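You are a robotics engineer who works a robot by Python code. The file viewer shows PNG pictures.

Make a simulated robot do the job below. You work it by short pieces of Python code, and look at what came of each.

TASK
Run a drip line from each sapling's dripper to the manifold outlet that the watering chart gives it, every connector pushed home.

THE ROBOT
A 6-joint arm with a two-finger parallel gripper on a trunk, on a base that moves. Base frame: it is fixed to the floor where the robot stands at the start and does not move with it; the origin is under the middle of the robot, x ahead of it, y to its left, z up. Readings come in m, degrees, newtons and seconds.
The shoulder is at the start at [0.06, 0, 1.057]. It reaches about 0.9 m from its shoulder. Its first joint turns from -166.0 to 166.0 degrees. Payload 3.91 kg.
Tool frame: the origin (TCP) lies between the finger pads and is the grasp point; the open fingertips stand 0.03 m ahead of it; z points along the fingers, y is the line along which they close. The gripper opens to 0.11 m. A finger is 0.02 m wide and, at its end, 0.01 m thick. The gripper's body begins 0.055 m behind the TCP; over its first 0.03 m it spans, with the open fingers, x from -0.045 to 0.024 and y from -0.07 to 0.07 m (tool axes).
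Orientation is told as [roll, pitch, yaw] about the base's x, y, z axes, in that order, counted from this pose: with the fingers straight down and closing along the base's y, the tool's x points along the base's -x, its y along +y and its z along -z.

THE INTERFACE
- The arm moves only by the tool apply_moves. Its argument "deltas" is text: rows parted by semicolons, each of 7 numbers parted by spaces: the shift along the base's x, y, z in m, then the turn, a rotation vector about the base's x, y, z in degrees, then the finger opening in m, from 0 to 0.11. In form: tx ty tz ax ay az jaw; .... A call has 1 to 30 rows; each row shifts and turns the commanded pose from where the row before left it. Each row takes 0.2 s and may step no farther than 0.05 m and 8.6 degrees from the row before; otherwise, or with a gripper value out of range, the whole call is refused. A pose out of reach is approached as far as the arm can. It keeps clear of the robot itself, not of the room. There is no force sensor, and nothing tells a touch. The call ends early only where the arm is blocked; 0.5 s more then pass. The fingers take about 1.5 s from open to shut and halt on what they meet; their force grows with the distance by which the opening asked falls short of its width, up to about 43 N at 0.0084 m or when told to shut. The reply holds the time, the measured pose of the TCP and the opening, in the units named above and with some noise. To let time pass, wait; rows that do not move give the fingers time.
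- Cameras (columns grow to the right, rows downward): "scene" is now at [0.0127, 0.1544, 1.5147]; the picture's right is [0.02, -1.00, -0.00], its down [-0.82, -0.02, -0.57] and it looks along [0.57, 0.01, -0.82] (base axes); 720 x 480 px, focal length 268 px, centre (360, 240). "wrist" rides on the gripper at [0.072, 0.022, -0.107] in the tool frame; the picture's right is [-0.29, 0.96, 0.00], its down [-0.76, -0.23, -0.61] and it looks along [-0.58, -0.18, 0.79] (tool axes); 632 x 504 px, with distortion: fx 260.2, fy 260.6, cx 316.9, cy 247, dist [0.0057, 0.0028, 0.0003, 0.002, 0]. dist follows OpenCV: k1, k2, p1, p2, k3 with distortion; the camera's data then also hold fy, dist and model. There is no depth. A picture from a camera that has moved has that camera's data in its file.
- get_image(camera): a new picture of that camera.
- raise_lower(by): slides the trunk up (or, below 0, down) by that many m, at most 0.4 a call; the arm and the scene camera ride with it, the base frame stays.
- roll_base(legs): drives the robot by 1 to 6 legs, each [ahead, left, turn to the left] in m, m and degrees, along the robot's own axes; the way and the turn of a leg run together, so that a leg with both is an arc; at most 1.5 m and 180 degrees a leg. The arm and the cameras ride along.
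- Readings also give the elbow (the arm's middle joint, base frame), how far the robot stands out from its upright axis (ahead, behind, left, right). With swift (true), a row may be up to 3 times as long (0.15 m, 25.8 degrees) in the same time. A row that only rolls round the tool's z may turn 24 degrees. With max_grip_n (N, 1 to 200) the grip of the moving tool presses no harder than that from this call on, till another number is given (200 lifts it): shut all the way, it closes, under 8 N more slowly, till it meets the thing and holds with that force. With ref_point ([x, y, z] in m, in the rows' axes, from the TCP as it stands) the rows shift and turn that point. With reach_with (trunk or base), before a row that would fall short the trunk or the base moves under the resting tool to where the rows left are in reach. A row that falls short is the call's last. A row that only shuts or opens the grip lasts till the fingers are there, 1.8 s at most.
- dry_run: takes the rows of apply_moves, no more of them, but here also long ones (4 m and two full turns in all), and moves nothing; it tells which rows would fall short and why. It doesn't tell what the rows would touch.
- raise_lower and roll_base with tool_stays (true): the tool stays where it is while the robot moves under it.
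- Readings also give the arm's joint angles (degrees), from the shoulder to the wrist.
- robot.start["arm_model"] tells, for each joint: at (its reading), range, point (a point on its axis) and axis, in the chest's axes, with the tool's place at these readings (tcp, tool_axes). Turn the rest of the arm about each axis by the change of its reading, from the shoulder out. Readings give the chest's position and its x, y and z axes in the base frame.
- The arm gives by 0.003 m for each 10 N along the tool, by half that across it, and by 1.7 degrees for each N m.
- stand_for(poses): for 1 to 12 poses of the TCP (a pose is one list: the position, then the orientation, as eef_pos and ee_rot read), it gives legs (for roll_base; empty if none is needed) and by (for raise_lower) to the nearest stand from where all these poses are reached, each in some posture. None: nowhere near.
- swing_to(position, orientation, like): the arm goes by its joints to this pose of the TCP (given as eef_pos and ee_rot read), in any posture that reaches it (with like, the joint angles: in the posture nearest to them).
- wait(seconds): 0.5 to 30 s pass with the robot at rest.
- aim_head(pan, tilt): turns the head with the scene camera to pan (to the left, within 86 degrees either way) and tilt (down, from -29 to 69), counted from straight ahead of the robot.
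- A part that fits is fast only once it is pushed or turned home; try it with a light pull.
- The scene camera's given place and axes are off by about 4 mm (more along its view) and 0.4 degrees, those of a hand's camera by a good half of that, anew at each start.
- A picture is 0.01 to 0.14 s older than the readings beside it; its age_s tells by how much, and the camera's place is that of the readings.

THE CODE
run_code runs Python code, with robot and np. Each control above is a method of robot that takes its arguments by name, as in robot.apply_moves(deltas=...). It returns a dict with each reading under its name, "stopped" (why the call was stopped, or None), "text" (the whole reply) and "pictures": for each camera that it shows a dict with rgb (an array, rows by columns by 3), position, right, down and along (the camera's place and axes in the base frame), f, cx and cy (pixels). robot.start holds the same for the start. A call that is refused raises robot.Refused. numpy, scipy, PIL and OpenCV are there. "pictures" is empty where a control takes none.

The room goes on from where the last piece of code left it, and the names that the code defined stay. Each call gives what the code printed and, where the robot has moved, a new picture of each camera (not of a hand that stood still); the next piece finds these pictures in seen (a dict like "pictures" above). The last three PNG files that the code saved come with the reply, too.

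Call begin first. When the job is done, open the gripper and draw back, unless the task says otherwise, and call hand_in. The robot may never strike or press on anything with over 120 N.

Request:
begin()

```text
The code runs in /workdir/runs/start0.
time_s: 0.0
eef_pos: [0.3471, -0.2876, 1.1442]
ee_rot: [0.0, 0.1, 0.1]
width: 0.1101
joint angles: [45.1, 16.6, 0.0, 79.4, 0.0, 83.9, -45.1]
elbow: [0.1123, -0.0524, 1.4136]
trunk travel left (down, up): [-0.497, 0.093]
robot x, y, heading: [-0.001, -0.0012, -0.1]
stands out: [0.402, 0.296, 0.296, 0.358]
chest position: [0.0007, -0.0003, 1.0565]
chest axes: [[1.0, 0.0, -0.0003], [0.0, 1.0, 0.0001], [0.0003, -0.0001, 1.0]]
head pan, tilt: [1.4, 55.5]
at 0 s; pictures: scene, wrist
```

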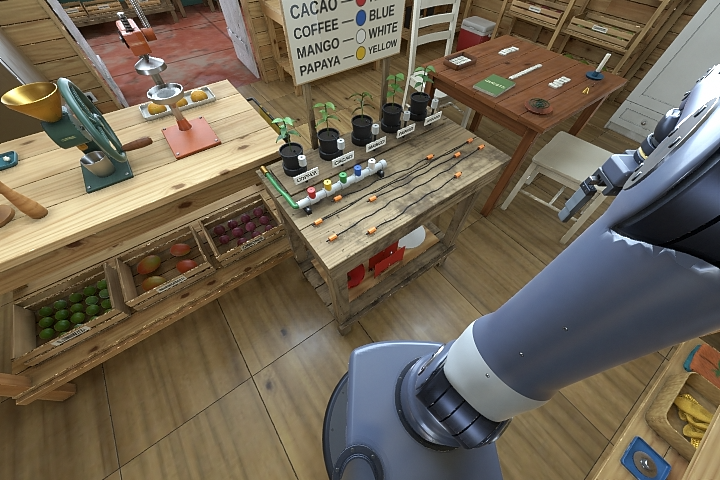

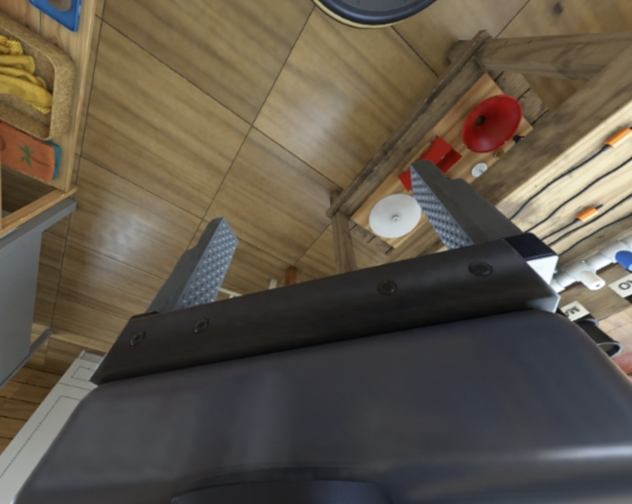

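```python
from PIL import Image
import cv2
print(robot.start.keys())
print(robot.start['arm_model'])
for k,v in robot.start['pictures'].items():
    print(k,{a:b for a,b in v.items() if a!='rgb'})
def save(p,name,crop=None,s=2):
    im=Image.fromarray(p['rgb'] if isinstance(p,dict) else p)
    if crop: im=im.crop(crop)
    im=im.resize((int(im.width*s),int(im.height*s)),Image.LANCZOS)
    im.save(name)
save(robot.start['pictures']['scene'],'a.png',(240,60,540,280),4)
r=robot.aim_head(pan=0,tilt=25)
print(r['text'])
p=robot.get_image(camera='scene')
print(p.keys())
```

```text
dict_keys(['stopped', 'text', 'time_s', 'eef_pos', 'ee_rot', 'width', 'joint angles', 'elbow', 'trunk travel left (down, up)', 'robot x, y, heading', 'stands out', 'chest position', 'chest axes', 'head pan, tilt', 'pictures', 'arm_model'])
{'at': [45.13, 16.64, 0.0, 79.41, 0.0, 83.94, -45.13], 'range': [[-164.0, 164.0], [-84.0, 118.0], [0.0, 0.0], [2.0, 152.0], [-164.0, 164.0], [-115.0, 115.0], [-172.0, 172.0]], 'point': [[0.0598, 0.0001, -0.1655], [0.0597, 0.0001, 0.0002], [0.0817, -0.022, 0.1048], [0.1129, -0.0534, 0.3575], [0.1861, -0.1269, 0.3164], [0.3464, -0.2879, 0.2924], [0.3464, -0.2879, 0.2224]], 'axis': [[0.0003, -0.0001, -1.0], [0.7087, 0.7055, 0.0001], [0.0, 0.0, 0.0], [0.7087, 0.7055, 0.0001], [0.7016, -0.7048, -0.1052], [0.7087, 0.7055, 0.0], [0.0003, -0.0002, -1.0]], 'slides': [False, False, False, False, False, False, False], 'tcp': [0.3464, -0.288, 0.0874], 'tool_axes': [[-1.0, 0.0, -0.0003], [0.0, 1.0, -0.0002], [0.0003, -0.0002, -1.0]]}
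scene {'position': array([0.0127, 0.1544, 1.5147]), 'right': array([ 2.430e-02, -9.997e-01, -1.000e-04]), 'down': array([-0.8239, -0.0199, -0.5663]), 'along': array([ 0.5661,  0.0138, -0.8242]), 'f': 268.1, 'cx': 360.0, 'cy': 240.0, 'age_s': 0.017}
wrist {'position': array([ 0.2756, -0.266 ,  1.25  ]), 'right': array([ 2.907e-01,  9.568e-01, -6.000e-04]), 'down': array([ 0.7609, -0.2308,  0.6064]), 'along': array([ 0.5801, -0.1768, -0.7952]), 'f': 260.2, 'cx': 316.9, 'cy': 247.0, 'fy': 260.6, 'dist': array([0.0057, 0.0028, 0.0003, 0.002 , 0.    ]), 'model': 'radial', 'age_s': 0.049}
time_s: 1.4
eef_pos: [0.3471, -0.2876, 1.1442]
ee_rot: [0.0, 0.1, 0.1]
width: 0.1101
joint angles: [45.1, 16.6, 0.0, 79.4, 0.0, 83.9, -45.1]
elbow: [0.1123, -0.0524, 1.4136]
trunk travel left (down, up): [-0.497, 0.093]
robot x, y, heading: [-0.001, -0.0012, -0.1]
stands out: [0.402, 0.296, 0.296, 0.358]
chest position: [0.0007, -0.0003, 1.0565]
chest axes: [[1.0, 0.0, -0.0003], [0.0, 1.0, 0.0001], [0.0003, -0.0001, 1.0]]
head pan, tilt: [-0.1, 24.9]
dict_keys(['stopped', 'text', 'taken', 'pictures'])
at 1 s; pictures: scene, wrist, a.png
```

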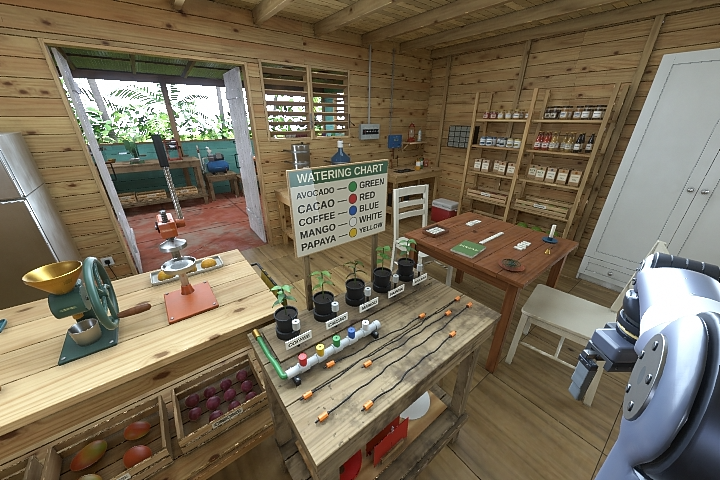

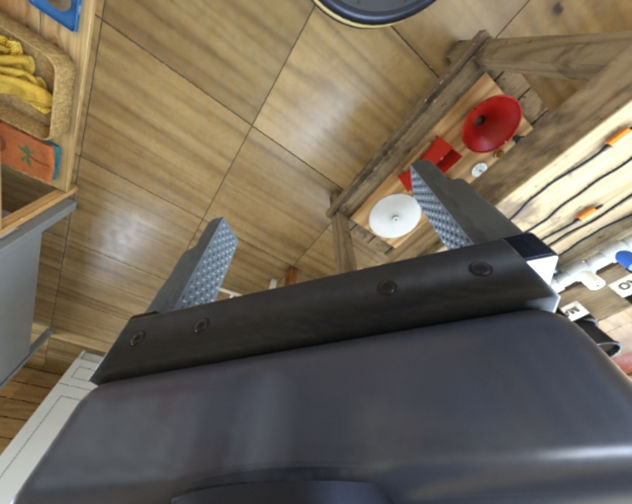

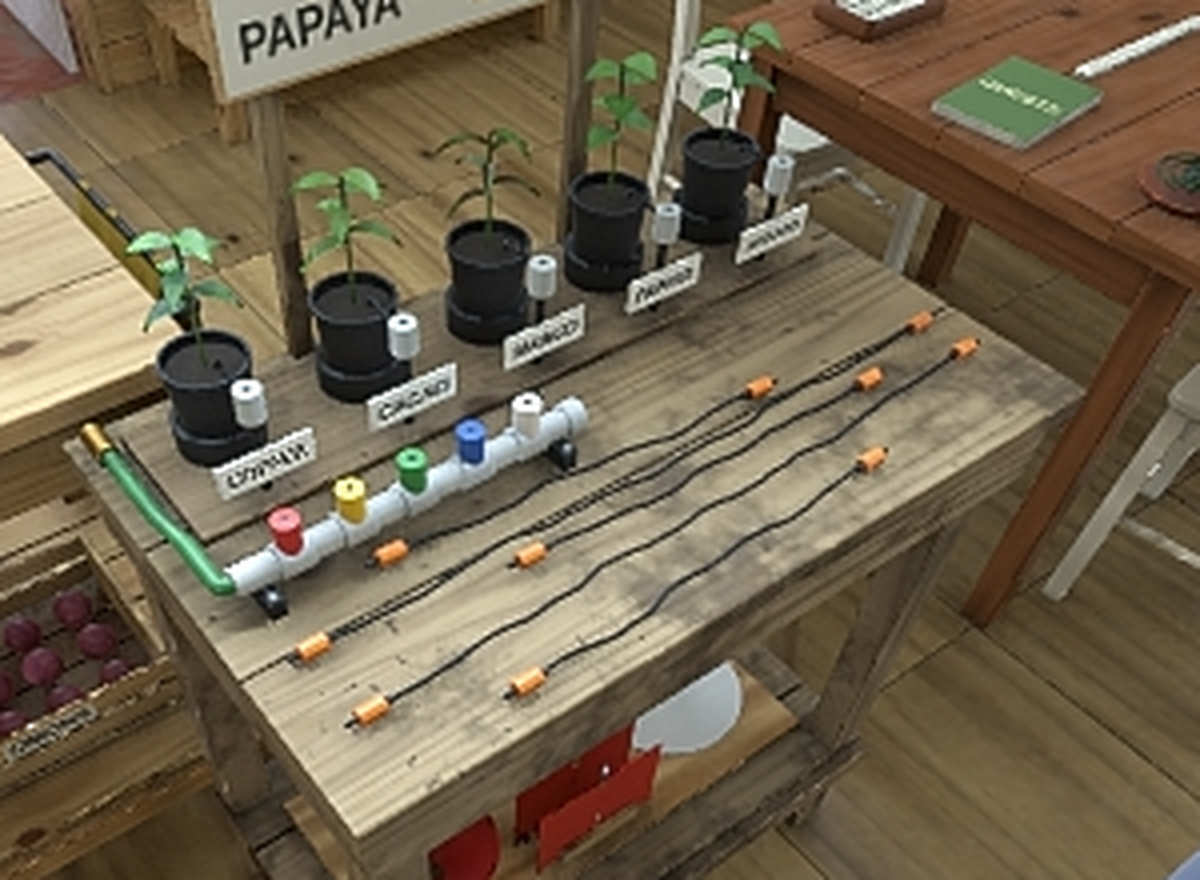

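```python
print(p['taken'])
S0=robot.start['pictures']['scene']; W0=robot.start['pictures']['wrist']
S1=p['pictures']['scene']
print({a:b for a,b in S1.items() if a!='rgb'})
save(S1,'a.png',(270,150,410,270),6)
def ray(c,u,v):
    if 'dist' in c:
        K=np.array([[c['f'],0,c['cx']],[0,c['fy'],c['cy']],[0,0,1]])
        x,y=cv2.undistortPoints(np.array([[[u,v]]],float),K,np.array(c['dist']))[0,0]
    else:
        x=(u-c['cx'])/c['f']; y=(v-c['cy'])/c['f']
    d=c['along']+x*c['right']+y*c['down']
    return np.array(c['position']),d/np.linalg.norm(d)
def onz(c,u,v,z):
    o,d=ray(c,u,v); return o+d*(z-o[2])/d[2]
def proj(c,P):
    P=np.atleast_2d(P)-c['position']
    q=np.stack([P@c['right'],P@c['down'],P@c['along']],1)
    if 'dist' in c:
        K=np.array([[c['f'],0,c['cx']],[0,c['fy'],c['cy']],[0,0,1]])
        r=cv2.projectPoints(q,np.zeros(3),np.zeros(3),K,np.array(c['dist']))[0][:,0]
    else:
        r=q[:,:2]/q[:,2:]*c['f']+[c['cx'],c['cy']]
    return r[0] if len(r)==1 else r
def tri(obs):
    A=np.zeros((3,3));b=np.zeros(3)
    for c,u,v in obs:
        o,d=ray(c,u,v);M=np.eye(3)-np.outer(d,d);A+=M;b+=M@o
    P=np.linalg.solve(A,b)
    return P,[np.round(proj(c,P)-[u,v],1).tolist() for c,u,v in obs]
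np.set_printoptions(precision=4,suppress=True,linewidth=160)
print(tri([(S0,370,231),(W0,620,135)]))
print(tri([(S0,333,237),(W0,620,135)]))
print(tri([(S0,457,175),(W0,588,213)]))
print(tri([(S0,371,163),(W0,597,284)]))
print('leg',onz(S0,345,333,0),onz(S0,440,265,0))
for z in (0.7,0.75,0.8,0.85):
    print(z,[onz(S0,u,v,z) for u,v in [(329,269),(511,158),(256,170)]])
```

```text
{'position': array([0.0337, 0.1525, 1.56  ]), 'right': array([-1.7e-03, -1.0e+00, -1.0e-04]), 'down': array([-4.216e-01,  8.000e-04, -9.068e-01]), 'along': array([ 0.9068, -0.0015, -0.4216]), 'f': 268.1, 'cx': 360.0, 'cy': 240.0, 'age_s': 0.036}
(array([0.5113, 0.1348, 0.8352]), [[0.1, 0.8], [0.7, 1.6]])
(array([0.5881, 0.2696, 0.6932]), [[0.0, 0.0], [-0.0, 0.0]])
(array([ 0.4804, -0.0644,  1.0625]), [[0.3, 12.2], [16.6, 29.1]])
(array([0.7687, 0.134 , 0.8949]), [[0.1, -0.5], [-0.4, -1.0]])
leg [0.4267 0.2476 0.    ] [ 0.8702 -0.3402  0.    ]
0.7 [array([0.449 , 0.2715, 0.7   ]), array([ 1.0536, -0.5253,  0.7   ]), array([0.9424, 0.6444, 0.7   ])]
0.75 [array([0.4222, 0.2643, 0.75  ]), array([ 0.9897, -0.4836,  0.75  ]), array([0.8854, 0.6144, 0.75  ])]
0.8 [array([0.3954, 0.2571, 0.8   ]), array([ 0.9258, -0.4419,  0.8   ]), array([0.8283, 0.5843, 0.8   ])]
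0.85 [array([0.3687, 0.2499, 0.85  ]), array([ 0.8619, -0.4002,  0.85  ]), array([0.7713, 0.5542, 0.85  ])]
at 1 s; pictures: a.png
```

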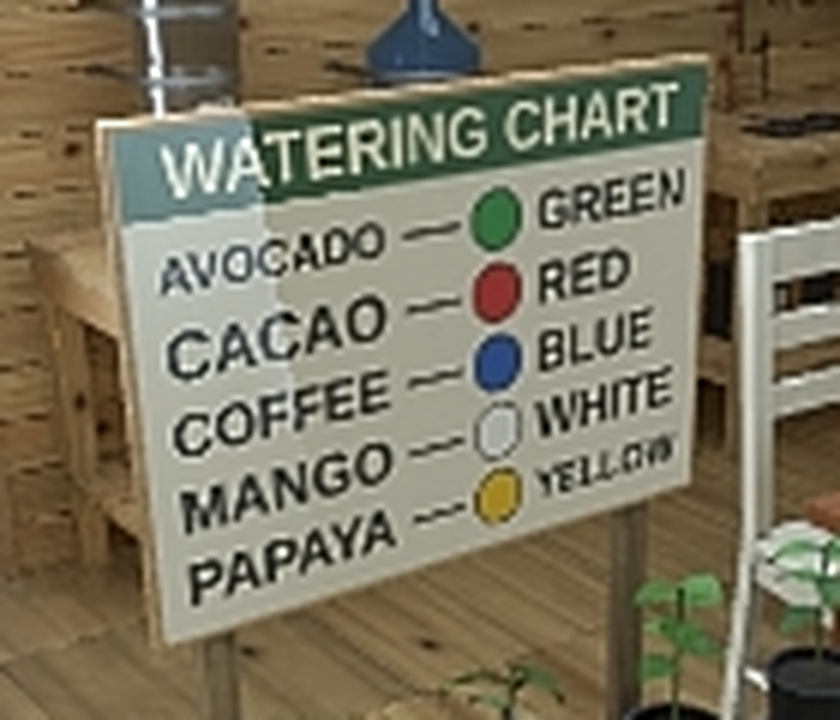

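```python
def img(cam): return robot.get_image(camera=cam)['pictures'][cam]
robot.aim_head(pan=-80,tilt=55)
S2=img('scene'); save(S2,'a.png',None,1.5)
robot.aim_head(pan=-35,tilt=50)
S3=img('scene')
print('right furniture',[onz(S0,u,v,z) for u,v,z in [(600,470,0.75),(680,345,0.75),(600,470,0.5),(680,345,0.5)]])
print('chair',onz(S0,500,208,0),onz(S0,563,243,0), 'table leg',onz(S0,485,215,0))
```

```text
right furniture [array([-0.0567, -0.3699,  0.75  ]), array([ 0.2118, -0.7135,  0.75  ]), array([-0.0794, -0.5413,  0.5   ]), array([ 0.2769, -0.9972,  0.5   ])]
chair [ 1.3682 -0.8582  0.    ] [ 1.0618 -1.2012  0.    ] table leg [ 1.2973 -0.73    0.    ]
at 5 s; pictures: scene, wrist, a.png
```

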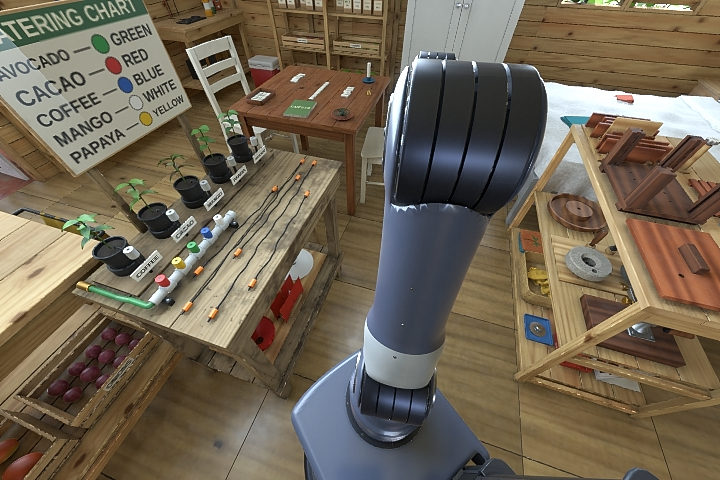

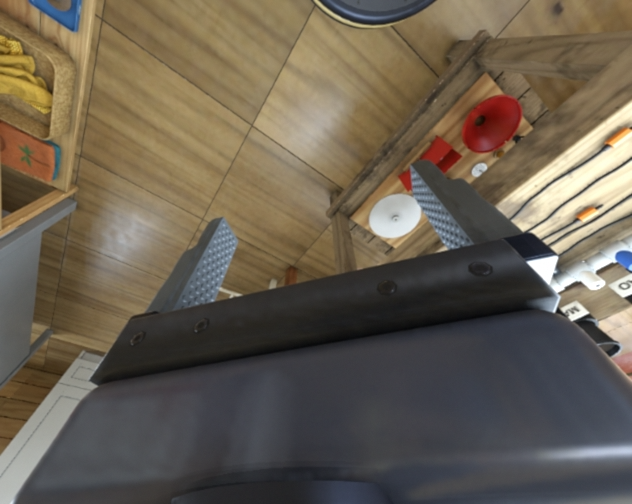

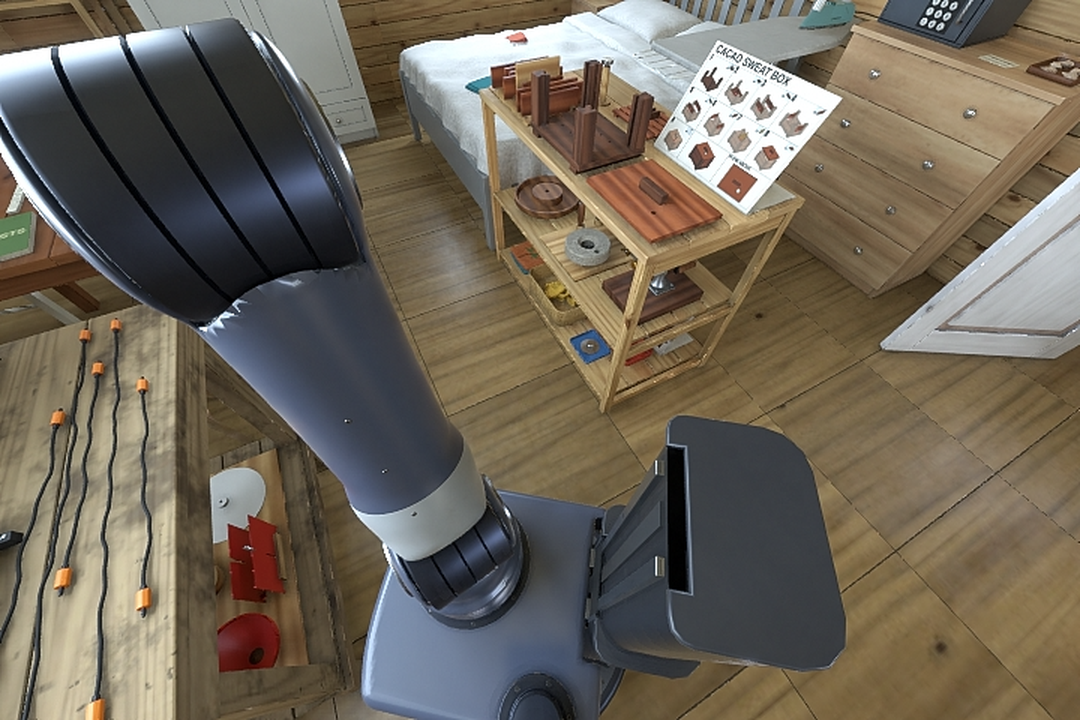

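```python
print('cart legs',onz(S2,403,274,0),onz(S2,333,172,0),onz(S2,467,244,0), onz(S3,517,379,0))
n=np.array([0.797,0.604,0]);l=np.array([-0.604,0.797,0])
for P in [onz(S2,403,274,0),onz(S2,333,172,0),onz(S3,517,379,0),onz(S0,345,333,0),onz(S0,440,265,0),onz(S0,329,269,0.828),onz(S0,511,158,0.828),onz(S0,256,170,0.828)]:
    print(P@n,P@l)
for nm,(u,v) in dict(red=(311.2,189.5),yel=(327.3,182),grn=(342.7,174.5),blu=(357.7,167.5),wht=(372,160.5),d1=(302,157),d2=(341,140.5),d3=(375.5,126),d4=(407,112),d5=(435,100)).items():
    P=onz(S0,u,v,0.91 if len(nm)==3 else 0.93);print(nm,P@n,P@l)
for (u,v) in [(337.5,198),(430,157),(318,222),(470,141),(372,199),(457,154.5),(333,237.5),(481,147),(372,230.5),(458,175)]:
    P=onz(S0,u,v,0.835);print('conn',P@n,P@l)
```

```text
cart legs [-0.1758 -0.7515  0.    ] [ 0.483  -1.6078  0.    ] [-0.5865 -1.0577  0.    ] [-0.1828 -0.7508  0.    ]
-0.5940311434179604 -0.49271727483839173
-0.5861218854829645 -1.573157718181922
-0.5991763799610714 -0.4879482774556682
0.48963284131768087 -0.06033675792073901
0.4881115820172004 -0.7967306954224816
0.45607102923932175 -0.02807971289187696
0.45657199753322514 -0.8711288096035142
0.9774355621570321 -0.028743077791026486
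red 0.6864536514251633 -0.1155127503788762
yel 0.6854865534184601 -0.17433273868369736
grn 0.68582046484371 -0.23400117788476907
blu 0.6849151050411636 -0.2939415661150087
wht 0.6853752483501439 -0.3546298940971774
d1 0.8179360937576267 -0.15903400519245525
d2 0.8167064312859179 -0.31523998454555774
d3 0.8150079327402667 -0.46860191307518745
d4 0.8173570513225253 -0.6269798509145887
d5 0.8171674781681825 -0.7801810062318721
conn 0.6701858742111785 -0.1972590201137411
conn 0.6416955650794105 -0.6093888631863312
conn 0.6186420724750797 -0.08878726327738969
conn 0.6190005556933279 -0.8147362062122306
conn 0.5969492019861298 -0.29092405727283593
conn 0.590531069881363 -0.706365687796828
conn 0.5388104650583145 -0.09518617372569206
conn 0.5664246303712367 -0.8203252220845392
conn 0.48970334864586795 -0.20945892849318595
conn 0.5070757046939618 -0.6211101396716657
at 5 s; pictures: none, as the robot has not moved
```

```python
r=robot.roll_base(legs=[[0,0,37.2],[0.02,-0.42,0]])
print(r['text'])
r=robot.aim_head(pan=-10,tilt=48)
S4=img('scene'); save(S4,'a.png',(160,90,580,370),3)
```

```text
time_s: 9.1
eef_pos: [0.7147, -0.3377, 1.1434]
ee_rot: [0.1, 0.0, 37.3]
width: 0.1101
joint angles: [45.1, 16.6, 0.0, 79.4, 0.0, 84.0, -45.1]
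elbow: [0.387, -0.2922, 1.4108]
trunk travel left (down, up): [-0.497, 0.093]
robot x, y, heading: [0.264, -0.3167, 37.1]
stands out: [0.402, 0.296, 0.296, 0.358]
chest position: [0.2652, -0.318, 1.0564]
chest axes: [[0.7968, 0.6043, -0.0002], [-0.6043, 0.7968, -0.0002], [0.0001, 0.0003, 1.0]]
head pan, tilt: [-35.0, 50.0]
at 10 s; pictures: scene, wrist, a.png
```

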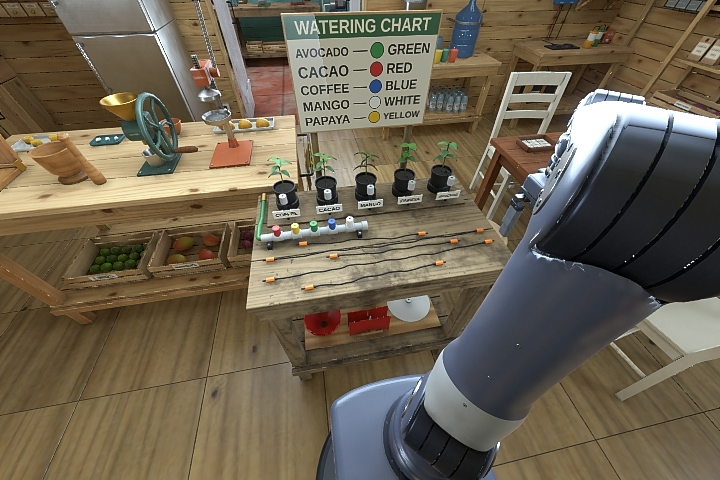

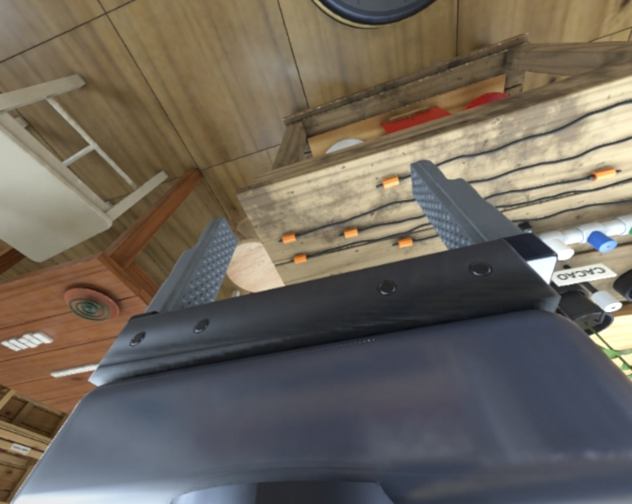

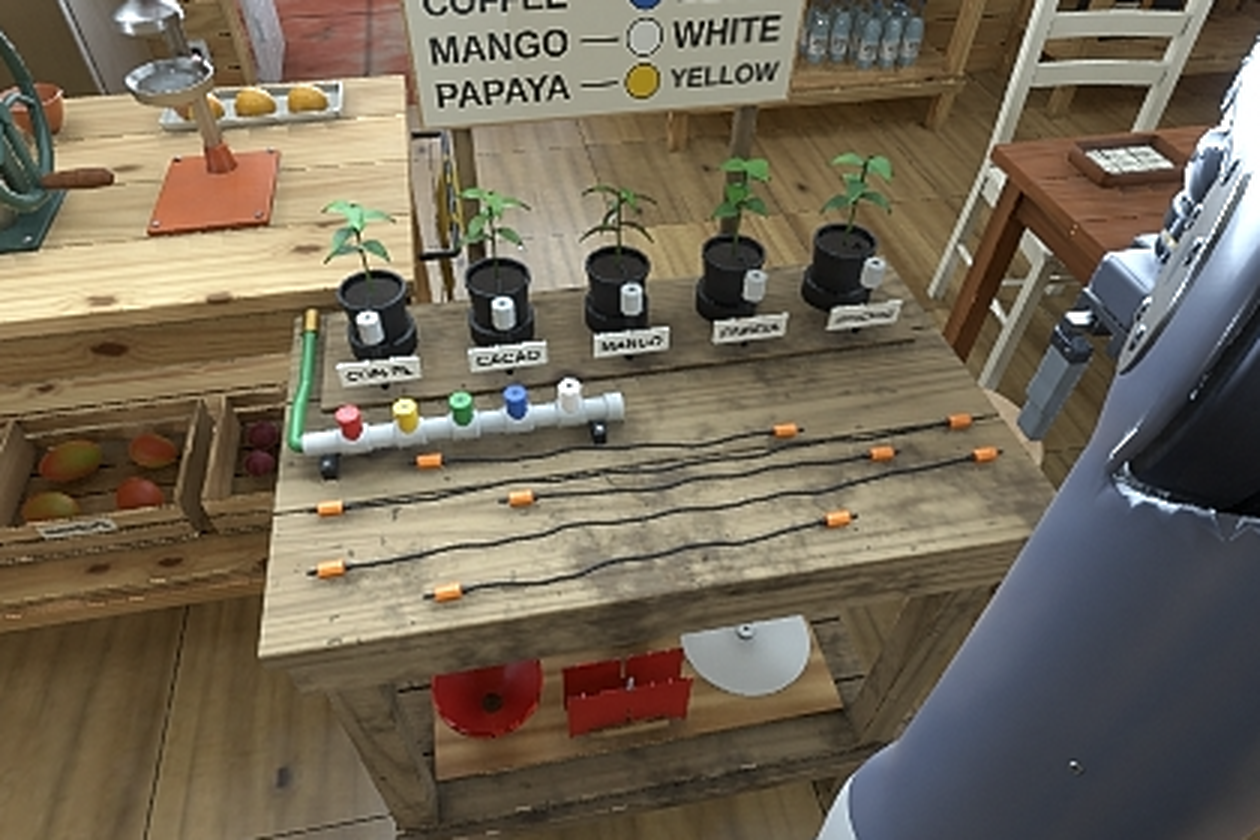

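```python
from scipy.spatial.transform import Rotation as Rot
HD=37.15
RT=Rot.from_euler('z',HD,degrees=True).as_matrix()   # table->world
def T(P): return RT.T@np.asarray(P,float)
def Wd(P): return RT@np.asarray(P,float)
a=lambda x,y:(240+x/4-0.5,60+y/4-0.5)
b=lambda x,y:(160+x/3-0.5,90+y/3-0.5)
pts=dict(red=((284,517),(347,411)),yel=((349,486),(405,405)),grn=((410,456),(460,398)),blu=((471,428),(514,391)),wht=((527,401),(568,384)),
 d1=((247,388),(369,316)),d2=((402,321),(503,301)),d3=((541,262),(631,288)),d4=((667,208),(756,275)),d5=((780,160),(876,262)),
 L5l=((390,553),(429,461)),L5r=((760,388),(785,430)),L4l=((312,648),(330,509)),L4r=((919,323),(960,421)),L3l=((529,556),(521,498)),L3r=((869,379),(882,454)),L2l=((371,710),(331,569)),L2r=((964,348),(986,455)),L1l=((527,683),(447,592)),L1r=((872,460),(838,519)),corner=((357,836),(258,656)))
G={}
for k,(p0,p1) in pts.items():
    P,e=tri([(S0,*a(*p0)),(S4,*b(*p1))]);G[k]=T(P);print(k,G[k],e)
```

```text
red [ 0.6841 -0.1129  0.9155] [[0.1, 0.3], [-0.0, -0.3]]
yel [ 0.6863 -0.1735  0.9125] [[0.2, 0.4], [-0.0, -0.4]]
grn [ 0.6871 -0.2327  0.9123] [[0.2, 0.4], [-0.0, -0.4]]
blu [ 0.6841 -0.2918  0.9149] [[0.1, 0.2], [-0.0, -0.2]]
wht [ 0.6859 -0.3518  0.9135] [[0.1, 0.2], [-0.0, -0.2]]
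d1 [ 0.7842 -0.1439  0.9602] [[0.1, 0.1], [-0.0, -0.1]]
d2 [ 0.7868 -0.2934  0.9587] [[0.0, 0.1], [-0.0, -0.1]]
d3 [ 0.7873 -0.4423  0.9574] [[0.1, 0.2], [-0.0, -0.1]]
d4 [ 0.7902 -0.5946  0.9547] [[0.1, 0.2], [-0.0, -0.2]]
d5 [ 0.7952 -0.7489  0.9506] [[0.0, 0.2], [0.0, -0.1]]
L5l [ 0.657  -0.1885  0.8509] [[0.2, 0.4], [-0.0, -0.4]]
L5r [ 0.6353 -0.5971  0.8466] [[0.0, 0.1], [-0.0, -0.1]]
L4l [ 0.6067 -0.083   0.8515] [[0.2, 0.5], [-0.0, -0.5]]
L4r [ 0.6212 -0.8114  0.8378] [[0.1, 0.2], [-0.0, -0.2]]
L3l [ 0.5893 -0.284   0.8468] [[0.1, 0.3], [-0.0, -0.4]]
L3r [ 0.5849 -0.696   0.8426] [[0.1, 0.4], [-0.0, -0.4]]
L2l [ 0.5279 -0.0881  0.8533] [[0.2, 0.6], [0.0, -0.6]]
L2r [ 0.5659 -0.8154  0.8382] [[0.1, 0.4], [-0.0, -0.4]]
L1l [ 0.4816 -0.2001  0.851 ] [[0.1, 0.3], [0.0, -0.4]]
L1r [ 0.5041 -0.6117  0.8436] [[0.1, 0.2], [-0.0, -0.2]]
corner [ 0.4468 -0.0242  0.8461] [[0.2, 0.5], [0.1, -0.6]]
at 10 s; pictures: none, as the robot has not moved
```

```python
from scipy.optimize import least_squares
import time
R0=np.diag([-1.,1,-1])
def ori(psi,th,roll=0): return Rot.from_euler('xyz',[roll,-th,psi],degrees=True).as_matrix()@R0   # table frame
AM=robot.start['arm_model'];JI=[0,1,3,4,5,6]
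def fk(q,full=False):
    R=np.eye(3);t=np.zeros(3);pts=[]
    for k,j in enumerate(JI):
        ax=np.array(AM['axis'][j]);ax=ax/np.linalg.norm(ax);p=np.array(AM['point'][j])
        pts.append(R@p+t)
        Rj=Rot.from_rotvec(ax*np.radians(q[k]-AM['at'][j])).as_matrix()
        t=t+R@(p-Rj@p);R=R@Rj
    P=R@np.array(AM['tcp'])+t;Rt=R@np.array(AM['tool_axes']).T
    return (P,Rt,pts) if full else (P,Rt)
LO=np.array([AM['range'][j][0] for j in JI]);HI=np.array([AM['range'][j][1] for j in JI])
ST={}
def upd(r):
    ST['r']=r
    ST['P']=T(r['eef_pos']);ST['R']=RT.T@Rot.from_euler('xyz',r['ee_rot'],degrees=True).as_matrix()@R0
    ST['q']=np.array(r['joint angles'])[JI];ST['w']=r['width']
    ST['cp']=T(r['chest position']);ST['cR']=RT.T@np.array(r['chest axes']).T
    return r
upd(r)
def ik(P,R,q0,cp=None,cR=None):
    cp=ST['cp'] if cp is None else np.array(cp);cR=ST['cR'] if cR is None else cR
    Pc=cR.T@(np.array(P)-cp);Rc=cR.T@R
    def f(q):
        p,rr=fk(q);return np.r_[(p-Pc)*5,Rot.from_matrix(rr@Rc.T).as_rotvec(),(q-q0)*1e-5]
    s=least_squares(f,np.clip(q0,LO+.01,HI-.01),bounds=(LO,HI))
    return s.x,np.linalg.norm(s.fun[:6])
print(ST['P'],ST['R'],ST['cp'],ik(ST['P'],ST['R'],ST['q']))
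for cz in (1.056,0.9,0.8):
  print('cz',cz)
  cp=[0.02,-0.413,cz]
  for nm,P,ps,th,q0 in [('pickL',[0.53,-0.11,0.865],-90,-45,[0,30,80,-40,70,90]),('pickL3',[0.59,-0.31,0.865],-90,-45,[0,30,80,-40,70,90]),('pickR',[0.565,-0.79,0.865],90,-45,[0,30,80,40,70,-90]),('pickR',[0.635,-0.57,0.865],90,-45,[0,30,80,40,70,-90]),
    ('red',[0.666,-0.113,0.95],0,45,[0,30,80,0,40,0]),('wht',[0.666,-0.352,0.95],0,45,[0,30,80,0,40,0]),('d1',[0.767,-0.144,1.0],0,45,[0,30,80,0,40,0]),('d3',[0.767,-0.44,1.0],0,45,[0,30,80,0,40,0]),('d5',[0.767,-0.75,1.0],0,45,[0,30,80,0,40,0])]:
    q,e=ik(P,ori(ps,th),np.array(q0,float),cp,np.eye(3));print(nm,np.round(q),round(e,4))
```

```text
[ 0.3658 -0.7011  1.1432] [[-1.     -0.0026 -0.    ]
 [-0.0026  1.      0.0017]
 [ 0.      0.0017 -1.    ]] [ 0.0194 -0.4138  1.0564] (array([ 45.1289,  16.6205,  79.5149,   0.0748,  83.9297, -45.2599]), np.float64(1.7487791672398483e-09))
cz 1.056
pickL [-19.  56.  84.  67.  46.  57.] 0.0
pickL3 [ 5. 59. 76. 53. 63. 52.] 0.0
pickR [ 26.  62.  70. -63.  46. -70.] 0.0
pickR [  1.  64.  65. -53.  63. -61.] 0.0
red [-34.  52.  71. -56.  29.  78.] 0.0
wht [ -8.  42.  91. -70.   6.  75.] 0.0
d1 [-26.  58.  49. -33.  35.  47.] 0.0
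d3 [ 3. 49. 67.  6. 19. -8.] 0.0
d5 [ 32.  64.  37.  33.  43. -49.] 0.0
cz 0.9
pickL [-19.  38.  82.  54.  56.  79.] 0.0
pickL3 [ 5. 43. 74. 47. 75. 67.] 0.0
pickR [ 26.  46.  67. -51.  56. -90.] 0.0
pickR [  1.  49.  63. -47.  74. -75.] 0.0
red [-34.  40.  62. -35.  44.  53.] 0.0
wht [ -8.  27.  83. -13.  26.  17.] 0.0
d1 [-26.  52.  33. -23.  55.  33.] 0.0
d3 [ 3. 40. 54.  3. 41. -4.] 0.0
d5 [ 32.  61.  17.  24.  64. -35.] 0.0
cz 0.8
pickL [-19.  31.  74.  47.  66.  92.] 0.0
pickL3 [ 5. 36. 66. 45. 84. 78.] 0.0
pickR [  26.   40.   60.  -45.   65. -101.] 0.0
pickR [  1.  43.  55. -45.  83. -85.] 0.0
red [-34.  37.  50. -28.  57.  42.] 0.0
wht [-8. 23. 71. -8. 42. 12.] 0.0
d1 [-26.  58.   5. -19.  76.  24.] 0.0
d3 [ 3. 40. 38.  2. 58. -3.] 0.0
d5 [ 32.  61.   2.  22.  74. -29.] 0.0955
at 10 s; pictures: none, as the robot has not moved
```

```python
upd(robot.raise_lower(by=-0.13,tool_stays=True))
upd(robot.roll_base(legs=[[0.04,0,0]]))
print(ST['r']['text'])
CMD={'P':ST['P'].copy(),'R':ST['R'].copy(),'w':0.11}
def sync(): CMD['P']=ST['P'].copy();CMD['R']=ST['R'].copy()
def rows_for(wps,step=0.04,ang=7.5):
    P=CMD['P'].copy();R=CMD['R'].copy();w=CMD['w'];rows=[];poses=[]
    for wp in wps:
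        P1=np.array(wp[0],float) if wp[0] is not None else P;R1=wp[1] if len(wp)>1 and wp[1] is not None else R
        w=wp[2] if len(wp)>2 and wp[2] is not None else w
        rv=Rot.from_matrix(R1@R.T).as_rotvec()
        N=max(1,int(np.ceil(max(np.linalg.norm(P1-P)/step,np.degrees(np.linalg.norm(rv))/ang))))
        for i in range(N):
            rows.append(np.r_[Wd((P1-P)/N),np.degrees(Wd(rv))/N,w])
            poses.append((P+(P1-P)*(i+1)/N,Rot.from_rotvec(rv*(i+1)/N).as_matrix()@R,w))
        P=P1;R=R1
    return rows,poses
def fmt(rows): return '; '.join(' '.join('%.6f'%x for x in r) for r in rows)
def perr(): return (ST['P']-CMD['P'])*1000, np.degrees(Rot.from_matrix(ST['R']@CMD['R'].T).as_rotvec())
def check(poses):
    q=ST['q'].copy();out=[]
    for P,R,w in poses:
        q1,e=ik(P,R,q);out.append(np.r_[q1,e,np.abs(q1-q).max()]);q=q1
    return np.array(out)
def go(wps,step=0.04,ang=7.5,quiet=False,chk=True,**kw):
    rows,poses=rows_for(wps,step,ang)
    if chk:
        c=check(poses)
        if c[:,6].max()>0.005 or c[:,7].max()>35:
            print(np.round(c,2));raise RuntimeError('path check failed')
    for i in range(0,len(rows),30):
        r=upd(robot.apply_moves(deltas=fmt(rows[i:i+30]),**kw))
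        P,R,w=poses[min(i+30,len(rows))-1];CMD.update(P=P,R=R,w=w)
        if r['stopped']:
            print('STOPPED',r['stopped'],r['text']);sync();raise RuntimeError('stopped')
    e=perr()
    if not quiet: print('t %.1f'%r['time_s'],'P',ST['P'],'err mm',np.round(e[0],1),'deg',np.round(e[1],1),'w',ST['w'],'q',ST['q'],'cz %.3f'%ST['cp'][2])
    return r
def cam(name='wrist'):
    c=dict(img(name))
    for k in ('position','right','down','along'): c[k]=T(c[k])
    c['P']=ST['P'].copy();c['R']=ST['R'].copy()
    return c
r=go([([0.50,-0.60,1.10],ori(90,-45),0.04)])
print(r.keys(), r['pictures'].keys())
V=[cam()]
save(V[0],'a.png',None,2)
```

```text
time_s: 14.1
eef_pos: [0.7468, -0.312, 1.1429]
ee_rot: [0.1, 0.0, 37.4]
width: 0.1101
joint angles: [45.1, 16.7, 0.0, 57.1, 0.0, 106.2, -45.1]
elbow: [0.4175, -0.2678, 1.2842]
trunk travel left (down, up): [-0.367, 0.223]
robot x, y, heading: [0.2973, -0.2977, 37.4]
stands out: [0.402, 0.296, 0.296, 0.358]
chest position: [0.2961, -0.2933, 0.9259]
chest axes: [[0.7958, 0.6056, -0.0003], [-0.6056, 0.7958, 0.0001], [0.0003, 0.0001, 1.0]]
head pan, tilt: [-10.1, 48.0]
t 18.0 P [ 0.501  -0.6007  1.1021] err mm [ 1.  -0.7  2.1] deg [-0.1 -0.2 -0. ] w 0.0403 q [  6.5  12.2  79.9 -45.   83.8 -92.9] cz 0.926
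dict_keys(['stopped', 'text', 'time_s', 'eef_pos', 'ee_rot', 'width', 'joint angles', 'elbow', "joints allow a turn about the tool's z of", 'trunk travel left (down, up)', 'robot x, y, heading', 'stands out', 'chest position', 'chest axes', 'head pan, tilt', 'pictures']) dict_keys([])
at 18 s; pictures: scene, wrist, a.png
```

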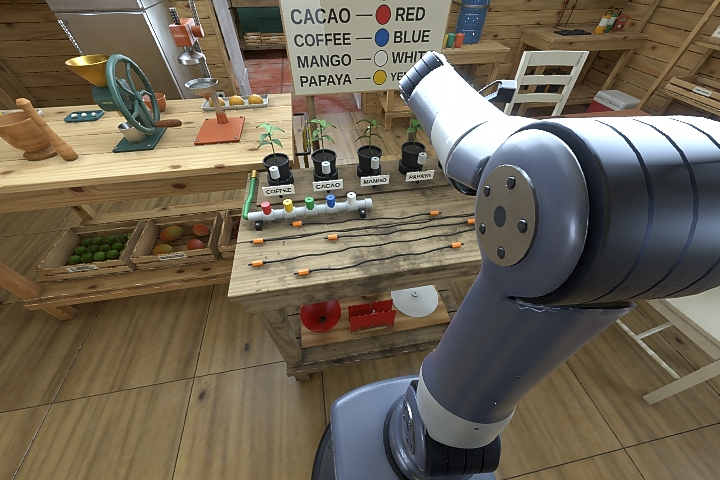

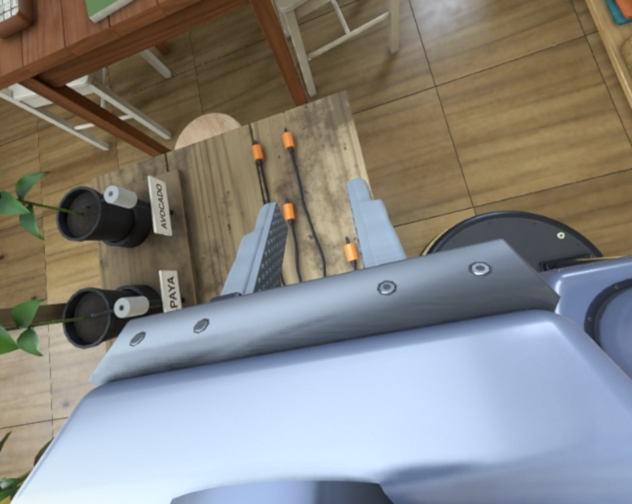

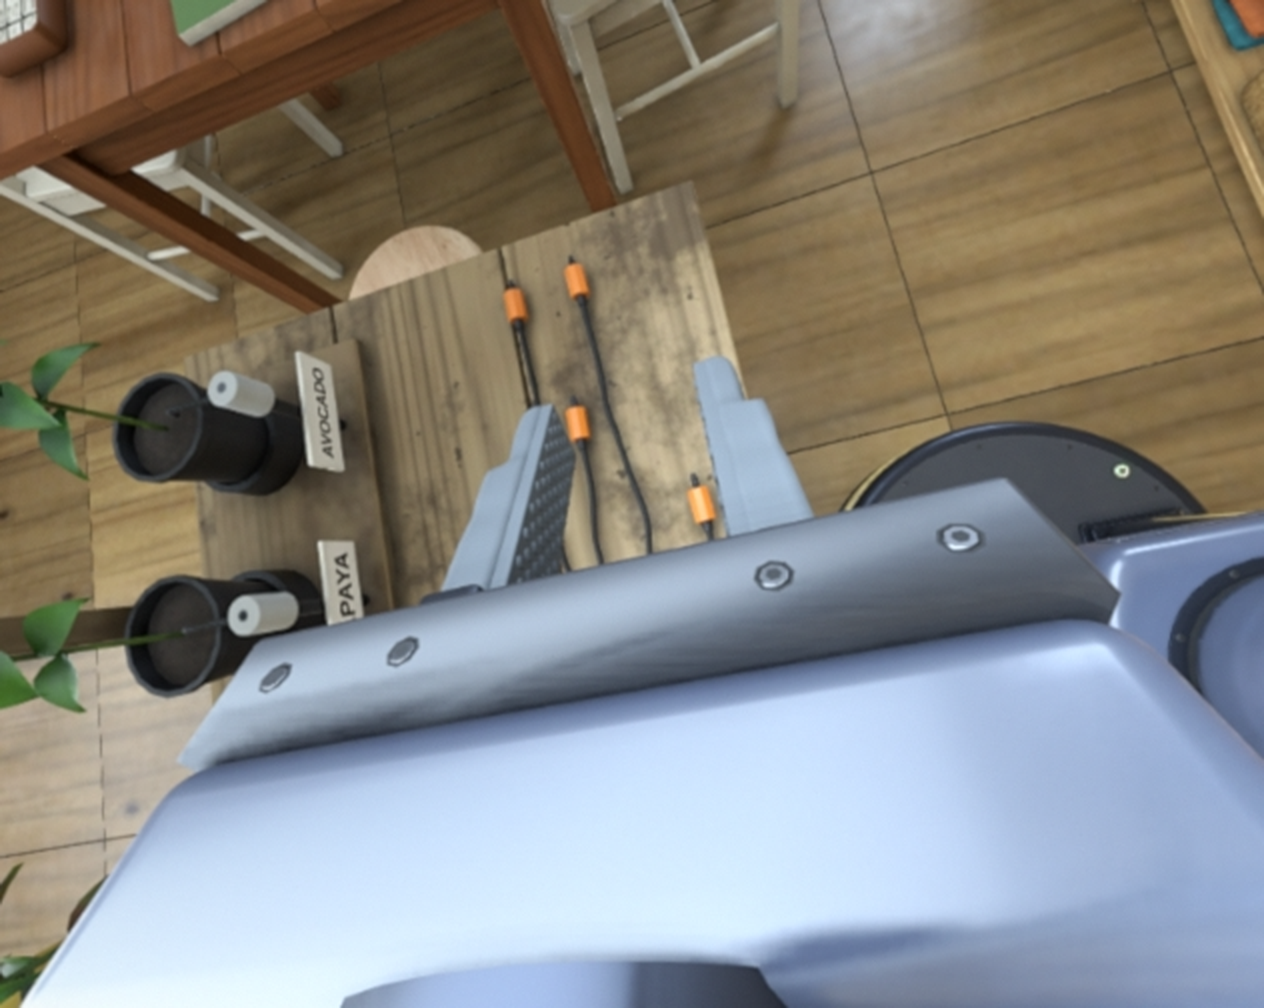

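```python
go([([0.58,-0.72,0.93],ori(90,-45),0.06)]);V.append(cam());save(V[-1],'a.png',(130,0,500,330),3)
go([([0.53,-0.55,0.93],ori(90,-45),0.06)]);V.append(cam());save(V[-1],'b.png',(130,0,500,330),3)
go([([0.62,-0.55,0.95],ori(90,-45),0.06)]);V.append(cam())
```

```text
t 20.2 P [ 0.5783 -0.7212  0.9305] err mm [-1.7 -1.2  0.5] deg [-0.1 -0.1 -0. ] w 0.0603 q [ 19.7  36.2  77.6 -50.6  59.6 -85.3] cz 0.926
t 21.7 P [ 0.529  -0.5496  0.931 ] err mm [-1.   0.4  1. ] deg [-0.3 -0.2  0.1] w 0.0603 q [ -1.1  25.7  93.8 -49.   70.2 -67.2] cz 0.927
t 22.8 P [ 0.6196 -0.5493  0.9529] err mm [-0.4  0.7  2.9] deg [ 0.  -0.1  0.1] w 0.0603 q [ -0.7  36.6  72.8 -46.6  76.9 -75.4] cz 0.927
at 23 s; pictures: scene, wrist, a.png, b.png
```

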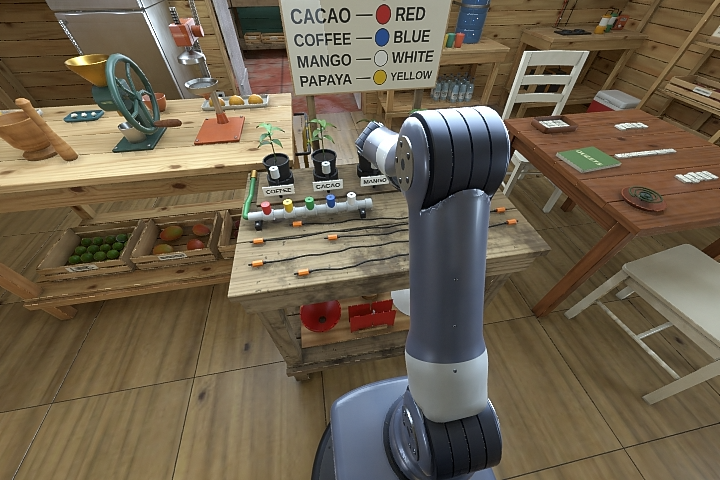

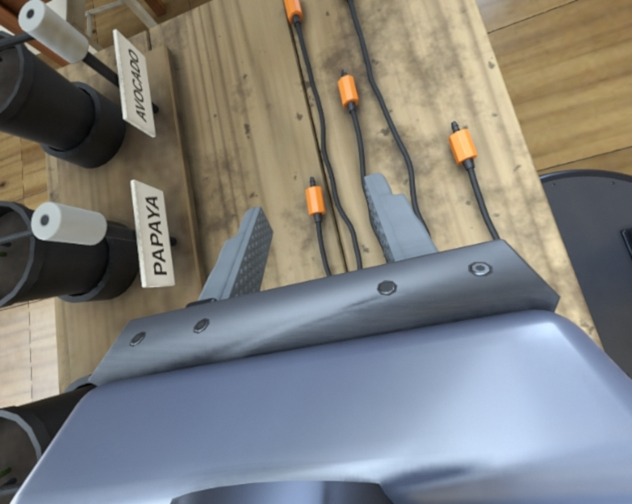

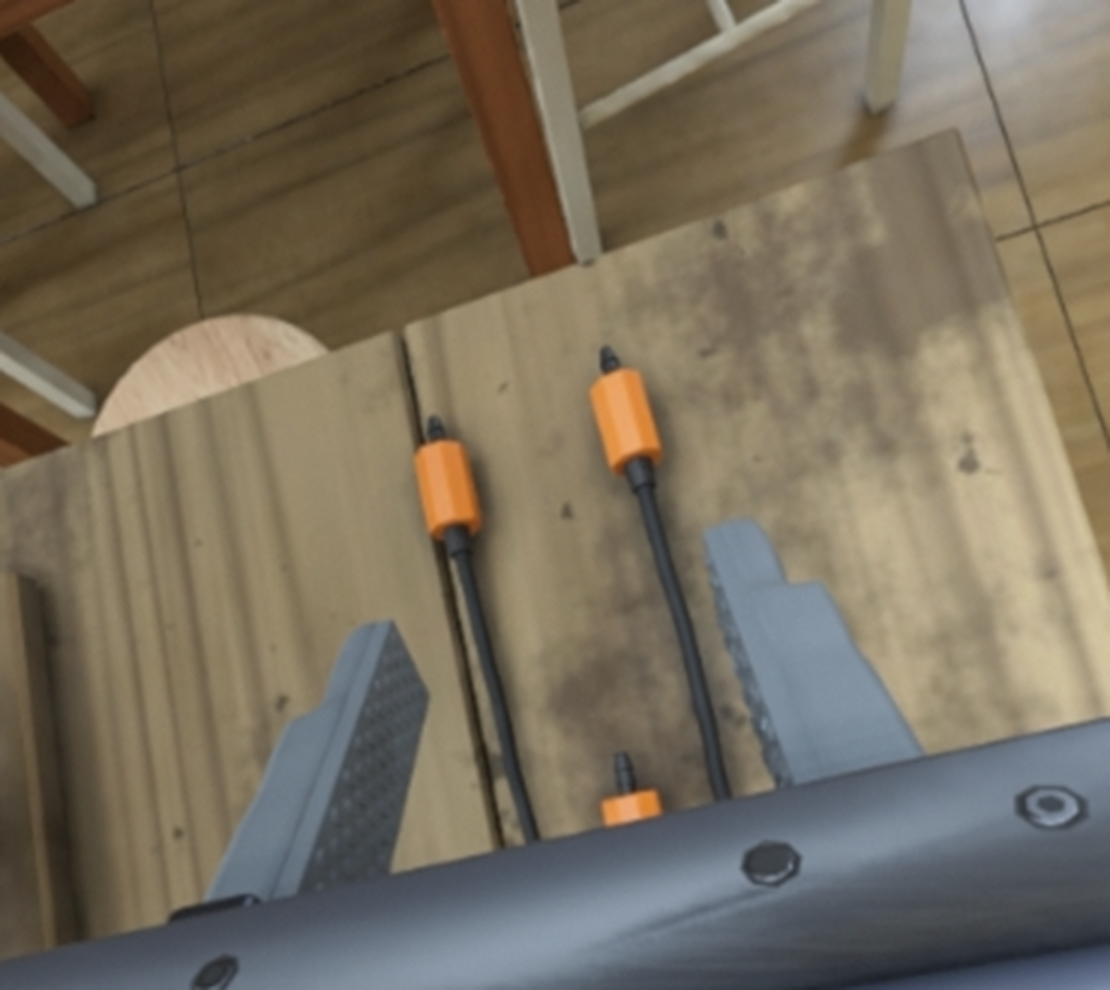

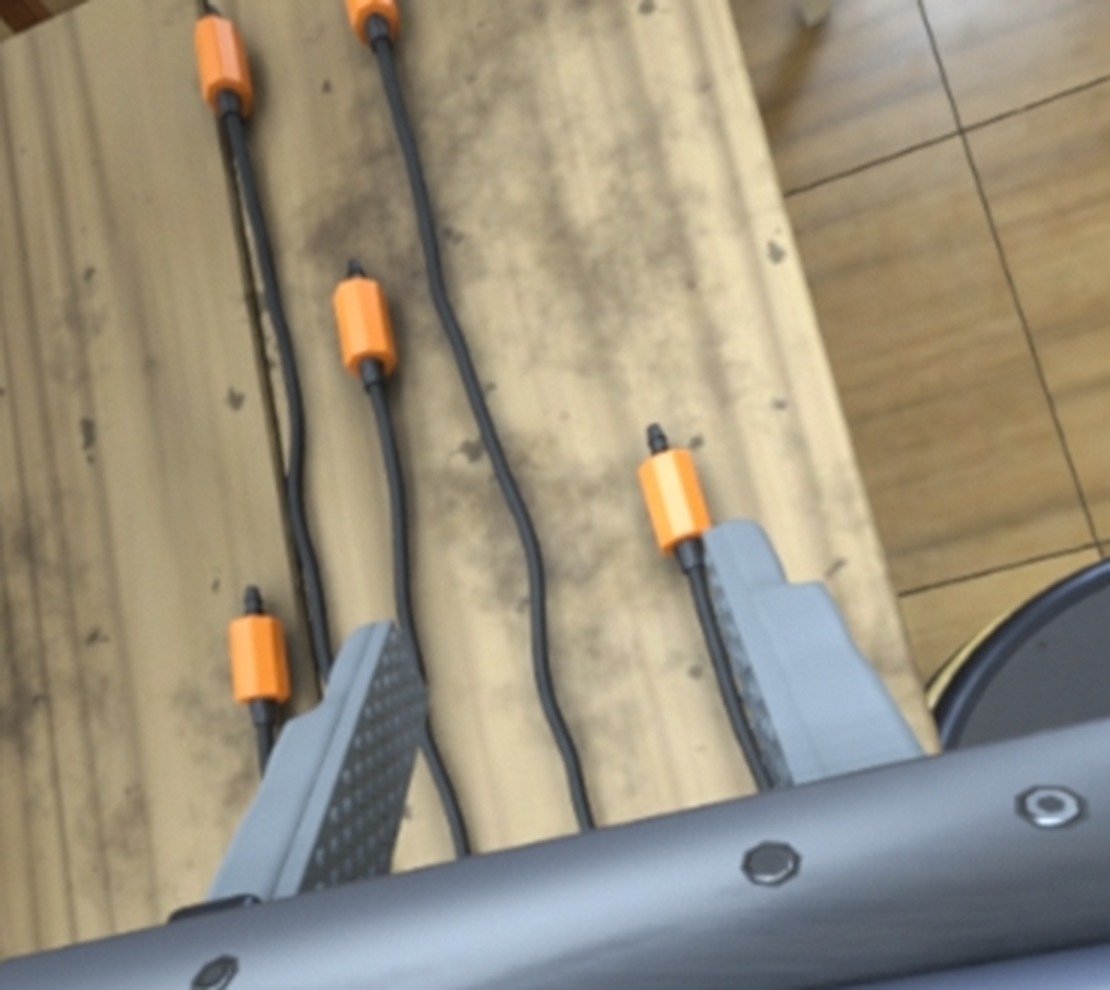

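```python
def look(P,R,w=None,settle=True,**kw):
    go([(P,R,w)],**kw)
    if settle: upd(robot.wait(seconds=0.5))
    c=cam();V.append(c);return c
go([([0.58,-0.6,1.08],ori(60,-20),0.11)])
c=look([0.74,-0.68,1.10],ori(0,25));save(c,'a.png',(0,0,632,330),2)
c=look([0.74,-0.42,1.10],ori(0,25));save(c,'b.png',(0,0,632,330),2)
c=look([0.72,-0.22,1.10],ori(0,25));save(c,'c.png',(0,0,632,330),2)
```

```text
t 24.4 P [ 0.5828 -0.5984  1.0817] err mm [2.8 1.6 1.7] deg [-0.   0.   0.1] w 0.1099 q [ 14.4  33.5  46.5 -19.7 104.6 -78.6] cz 0.927
t 26.9 P [ 0.7397 -0.68    1.1012] err mm [-0.3  0.   1.2] deg [ 0.3  0.2 -0. ] w 0.1099 q [ 26.8  57.2   3.2  11.   97.  -23. ] cz 0.926
t 29.8 P [ 0.7414 -0.4215  1.1011] err mm [ 1.4 -1.5  1.1] deg [-0.   0.2  0. ] w 0.1099 q [ 1.2 38.5 36.5  0.5 80.1 -1.1] cz 0.926
t 32.0 P [ 0.7172 -0.2191  1.1013] err mm [-2.8  0.9  1.3] deg [ 0.   0.2 -0. ] w 0.1099 q [-20.4  41.2  32.1  -8.6  83.4  19.7] cz 0.927
at 32 s; pictures: scene, wrist, a.png, b.png, c.png
```

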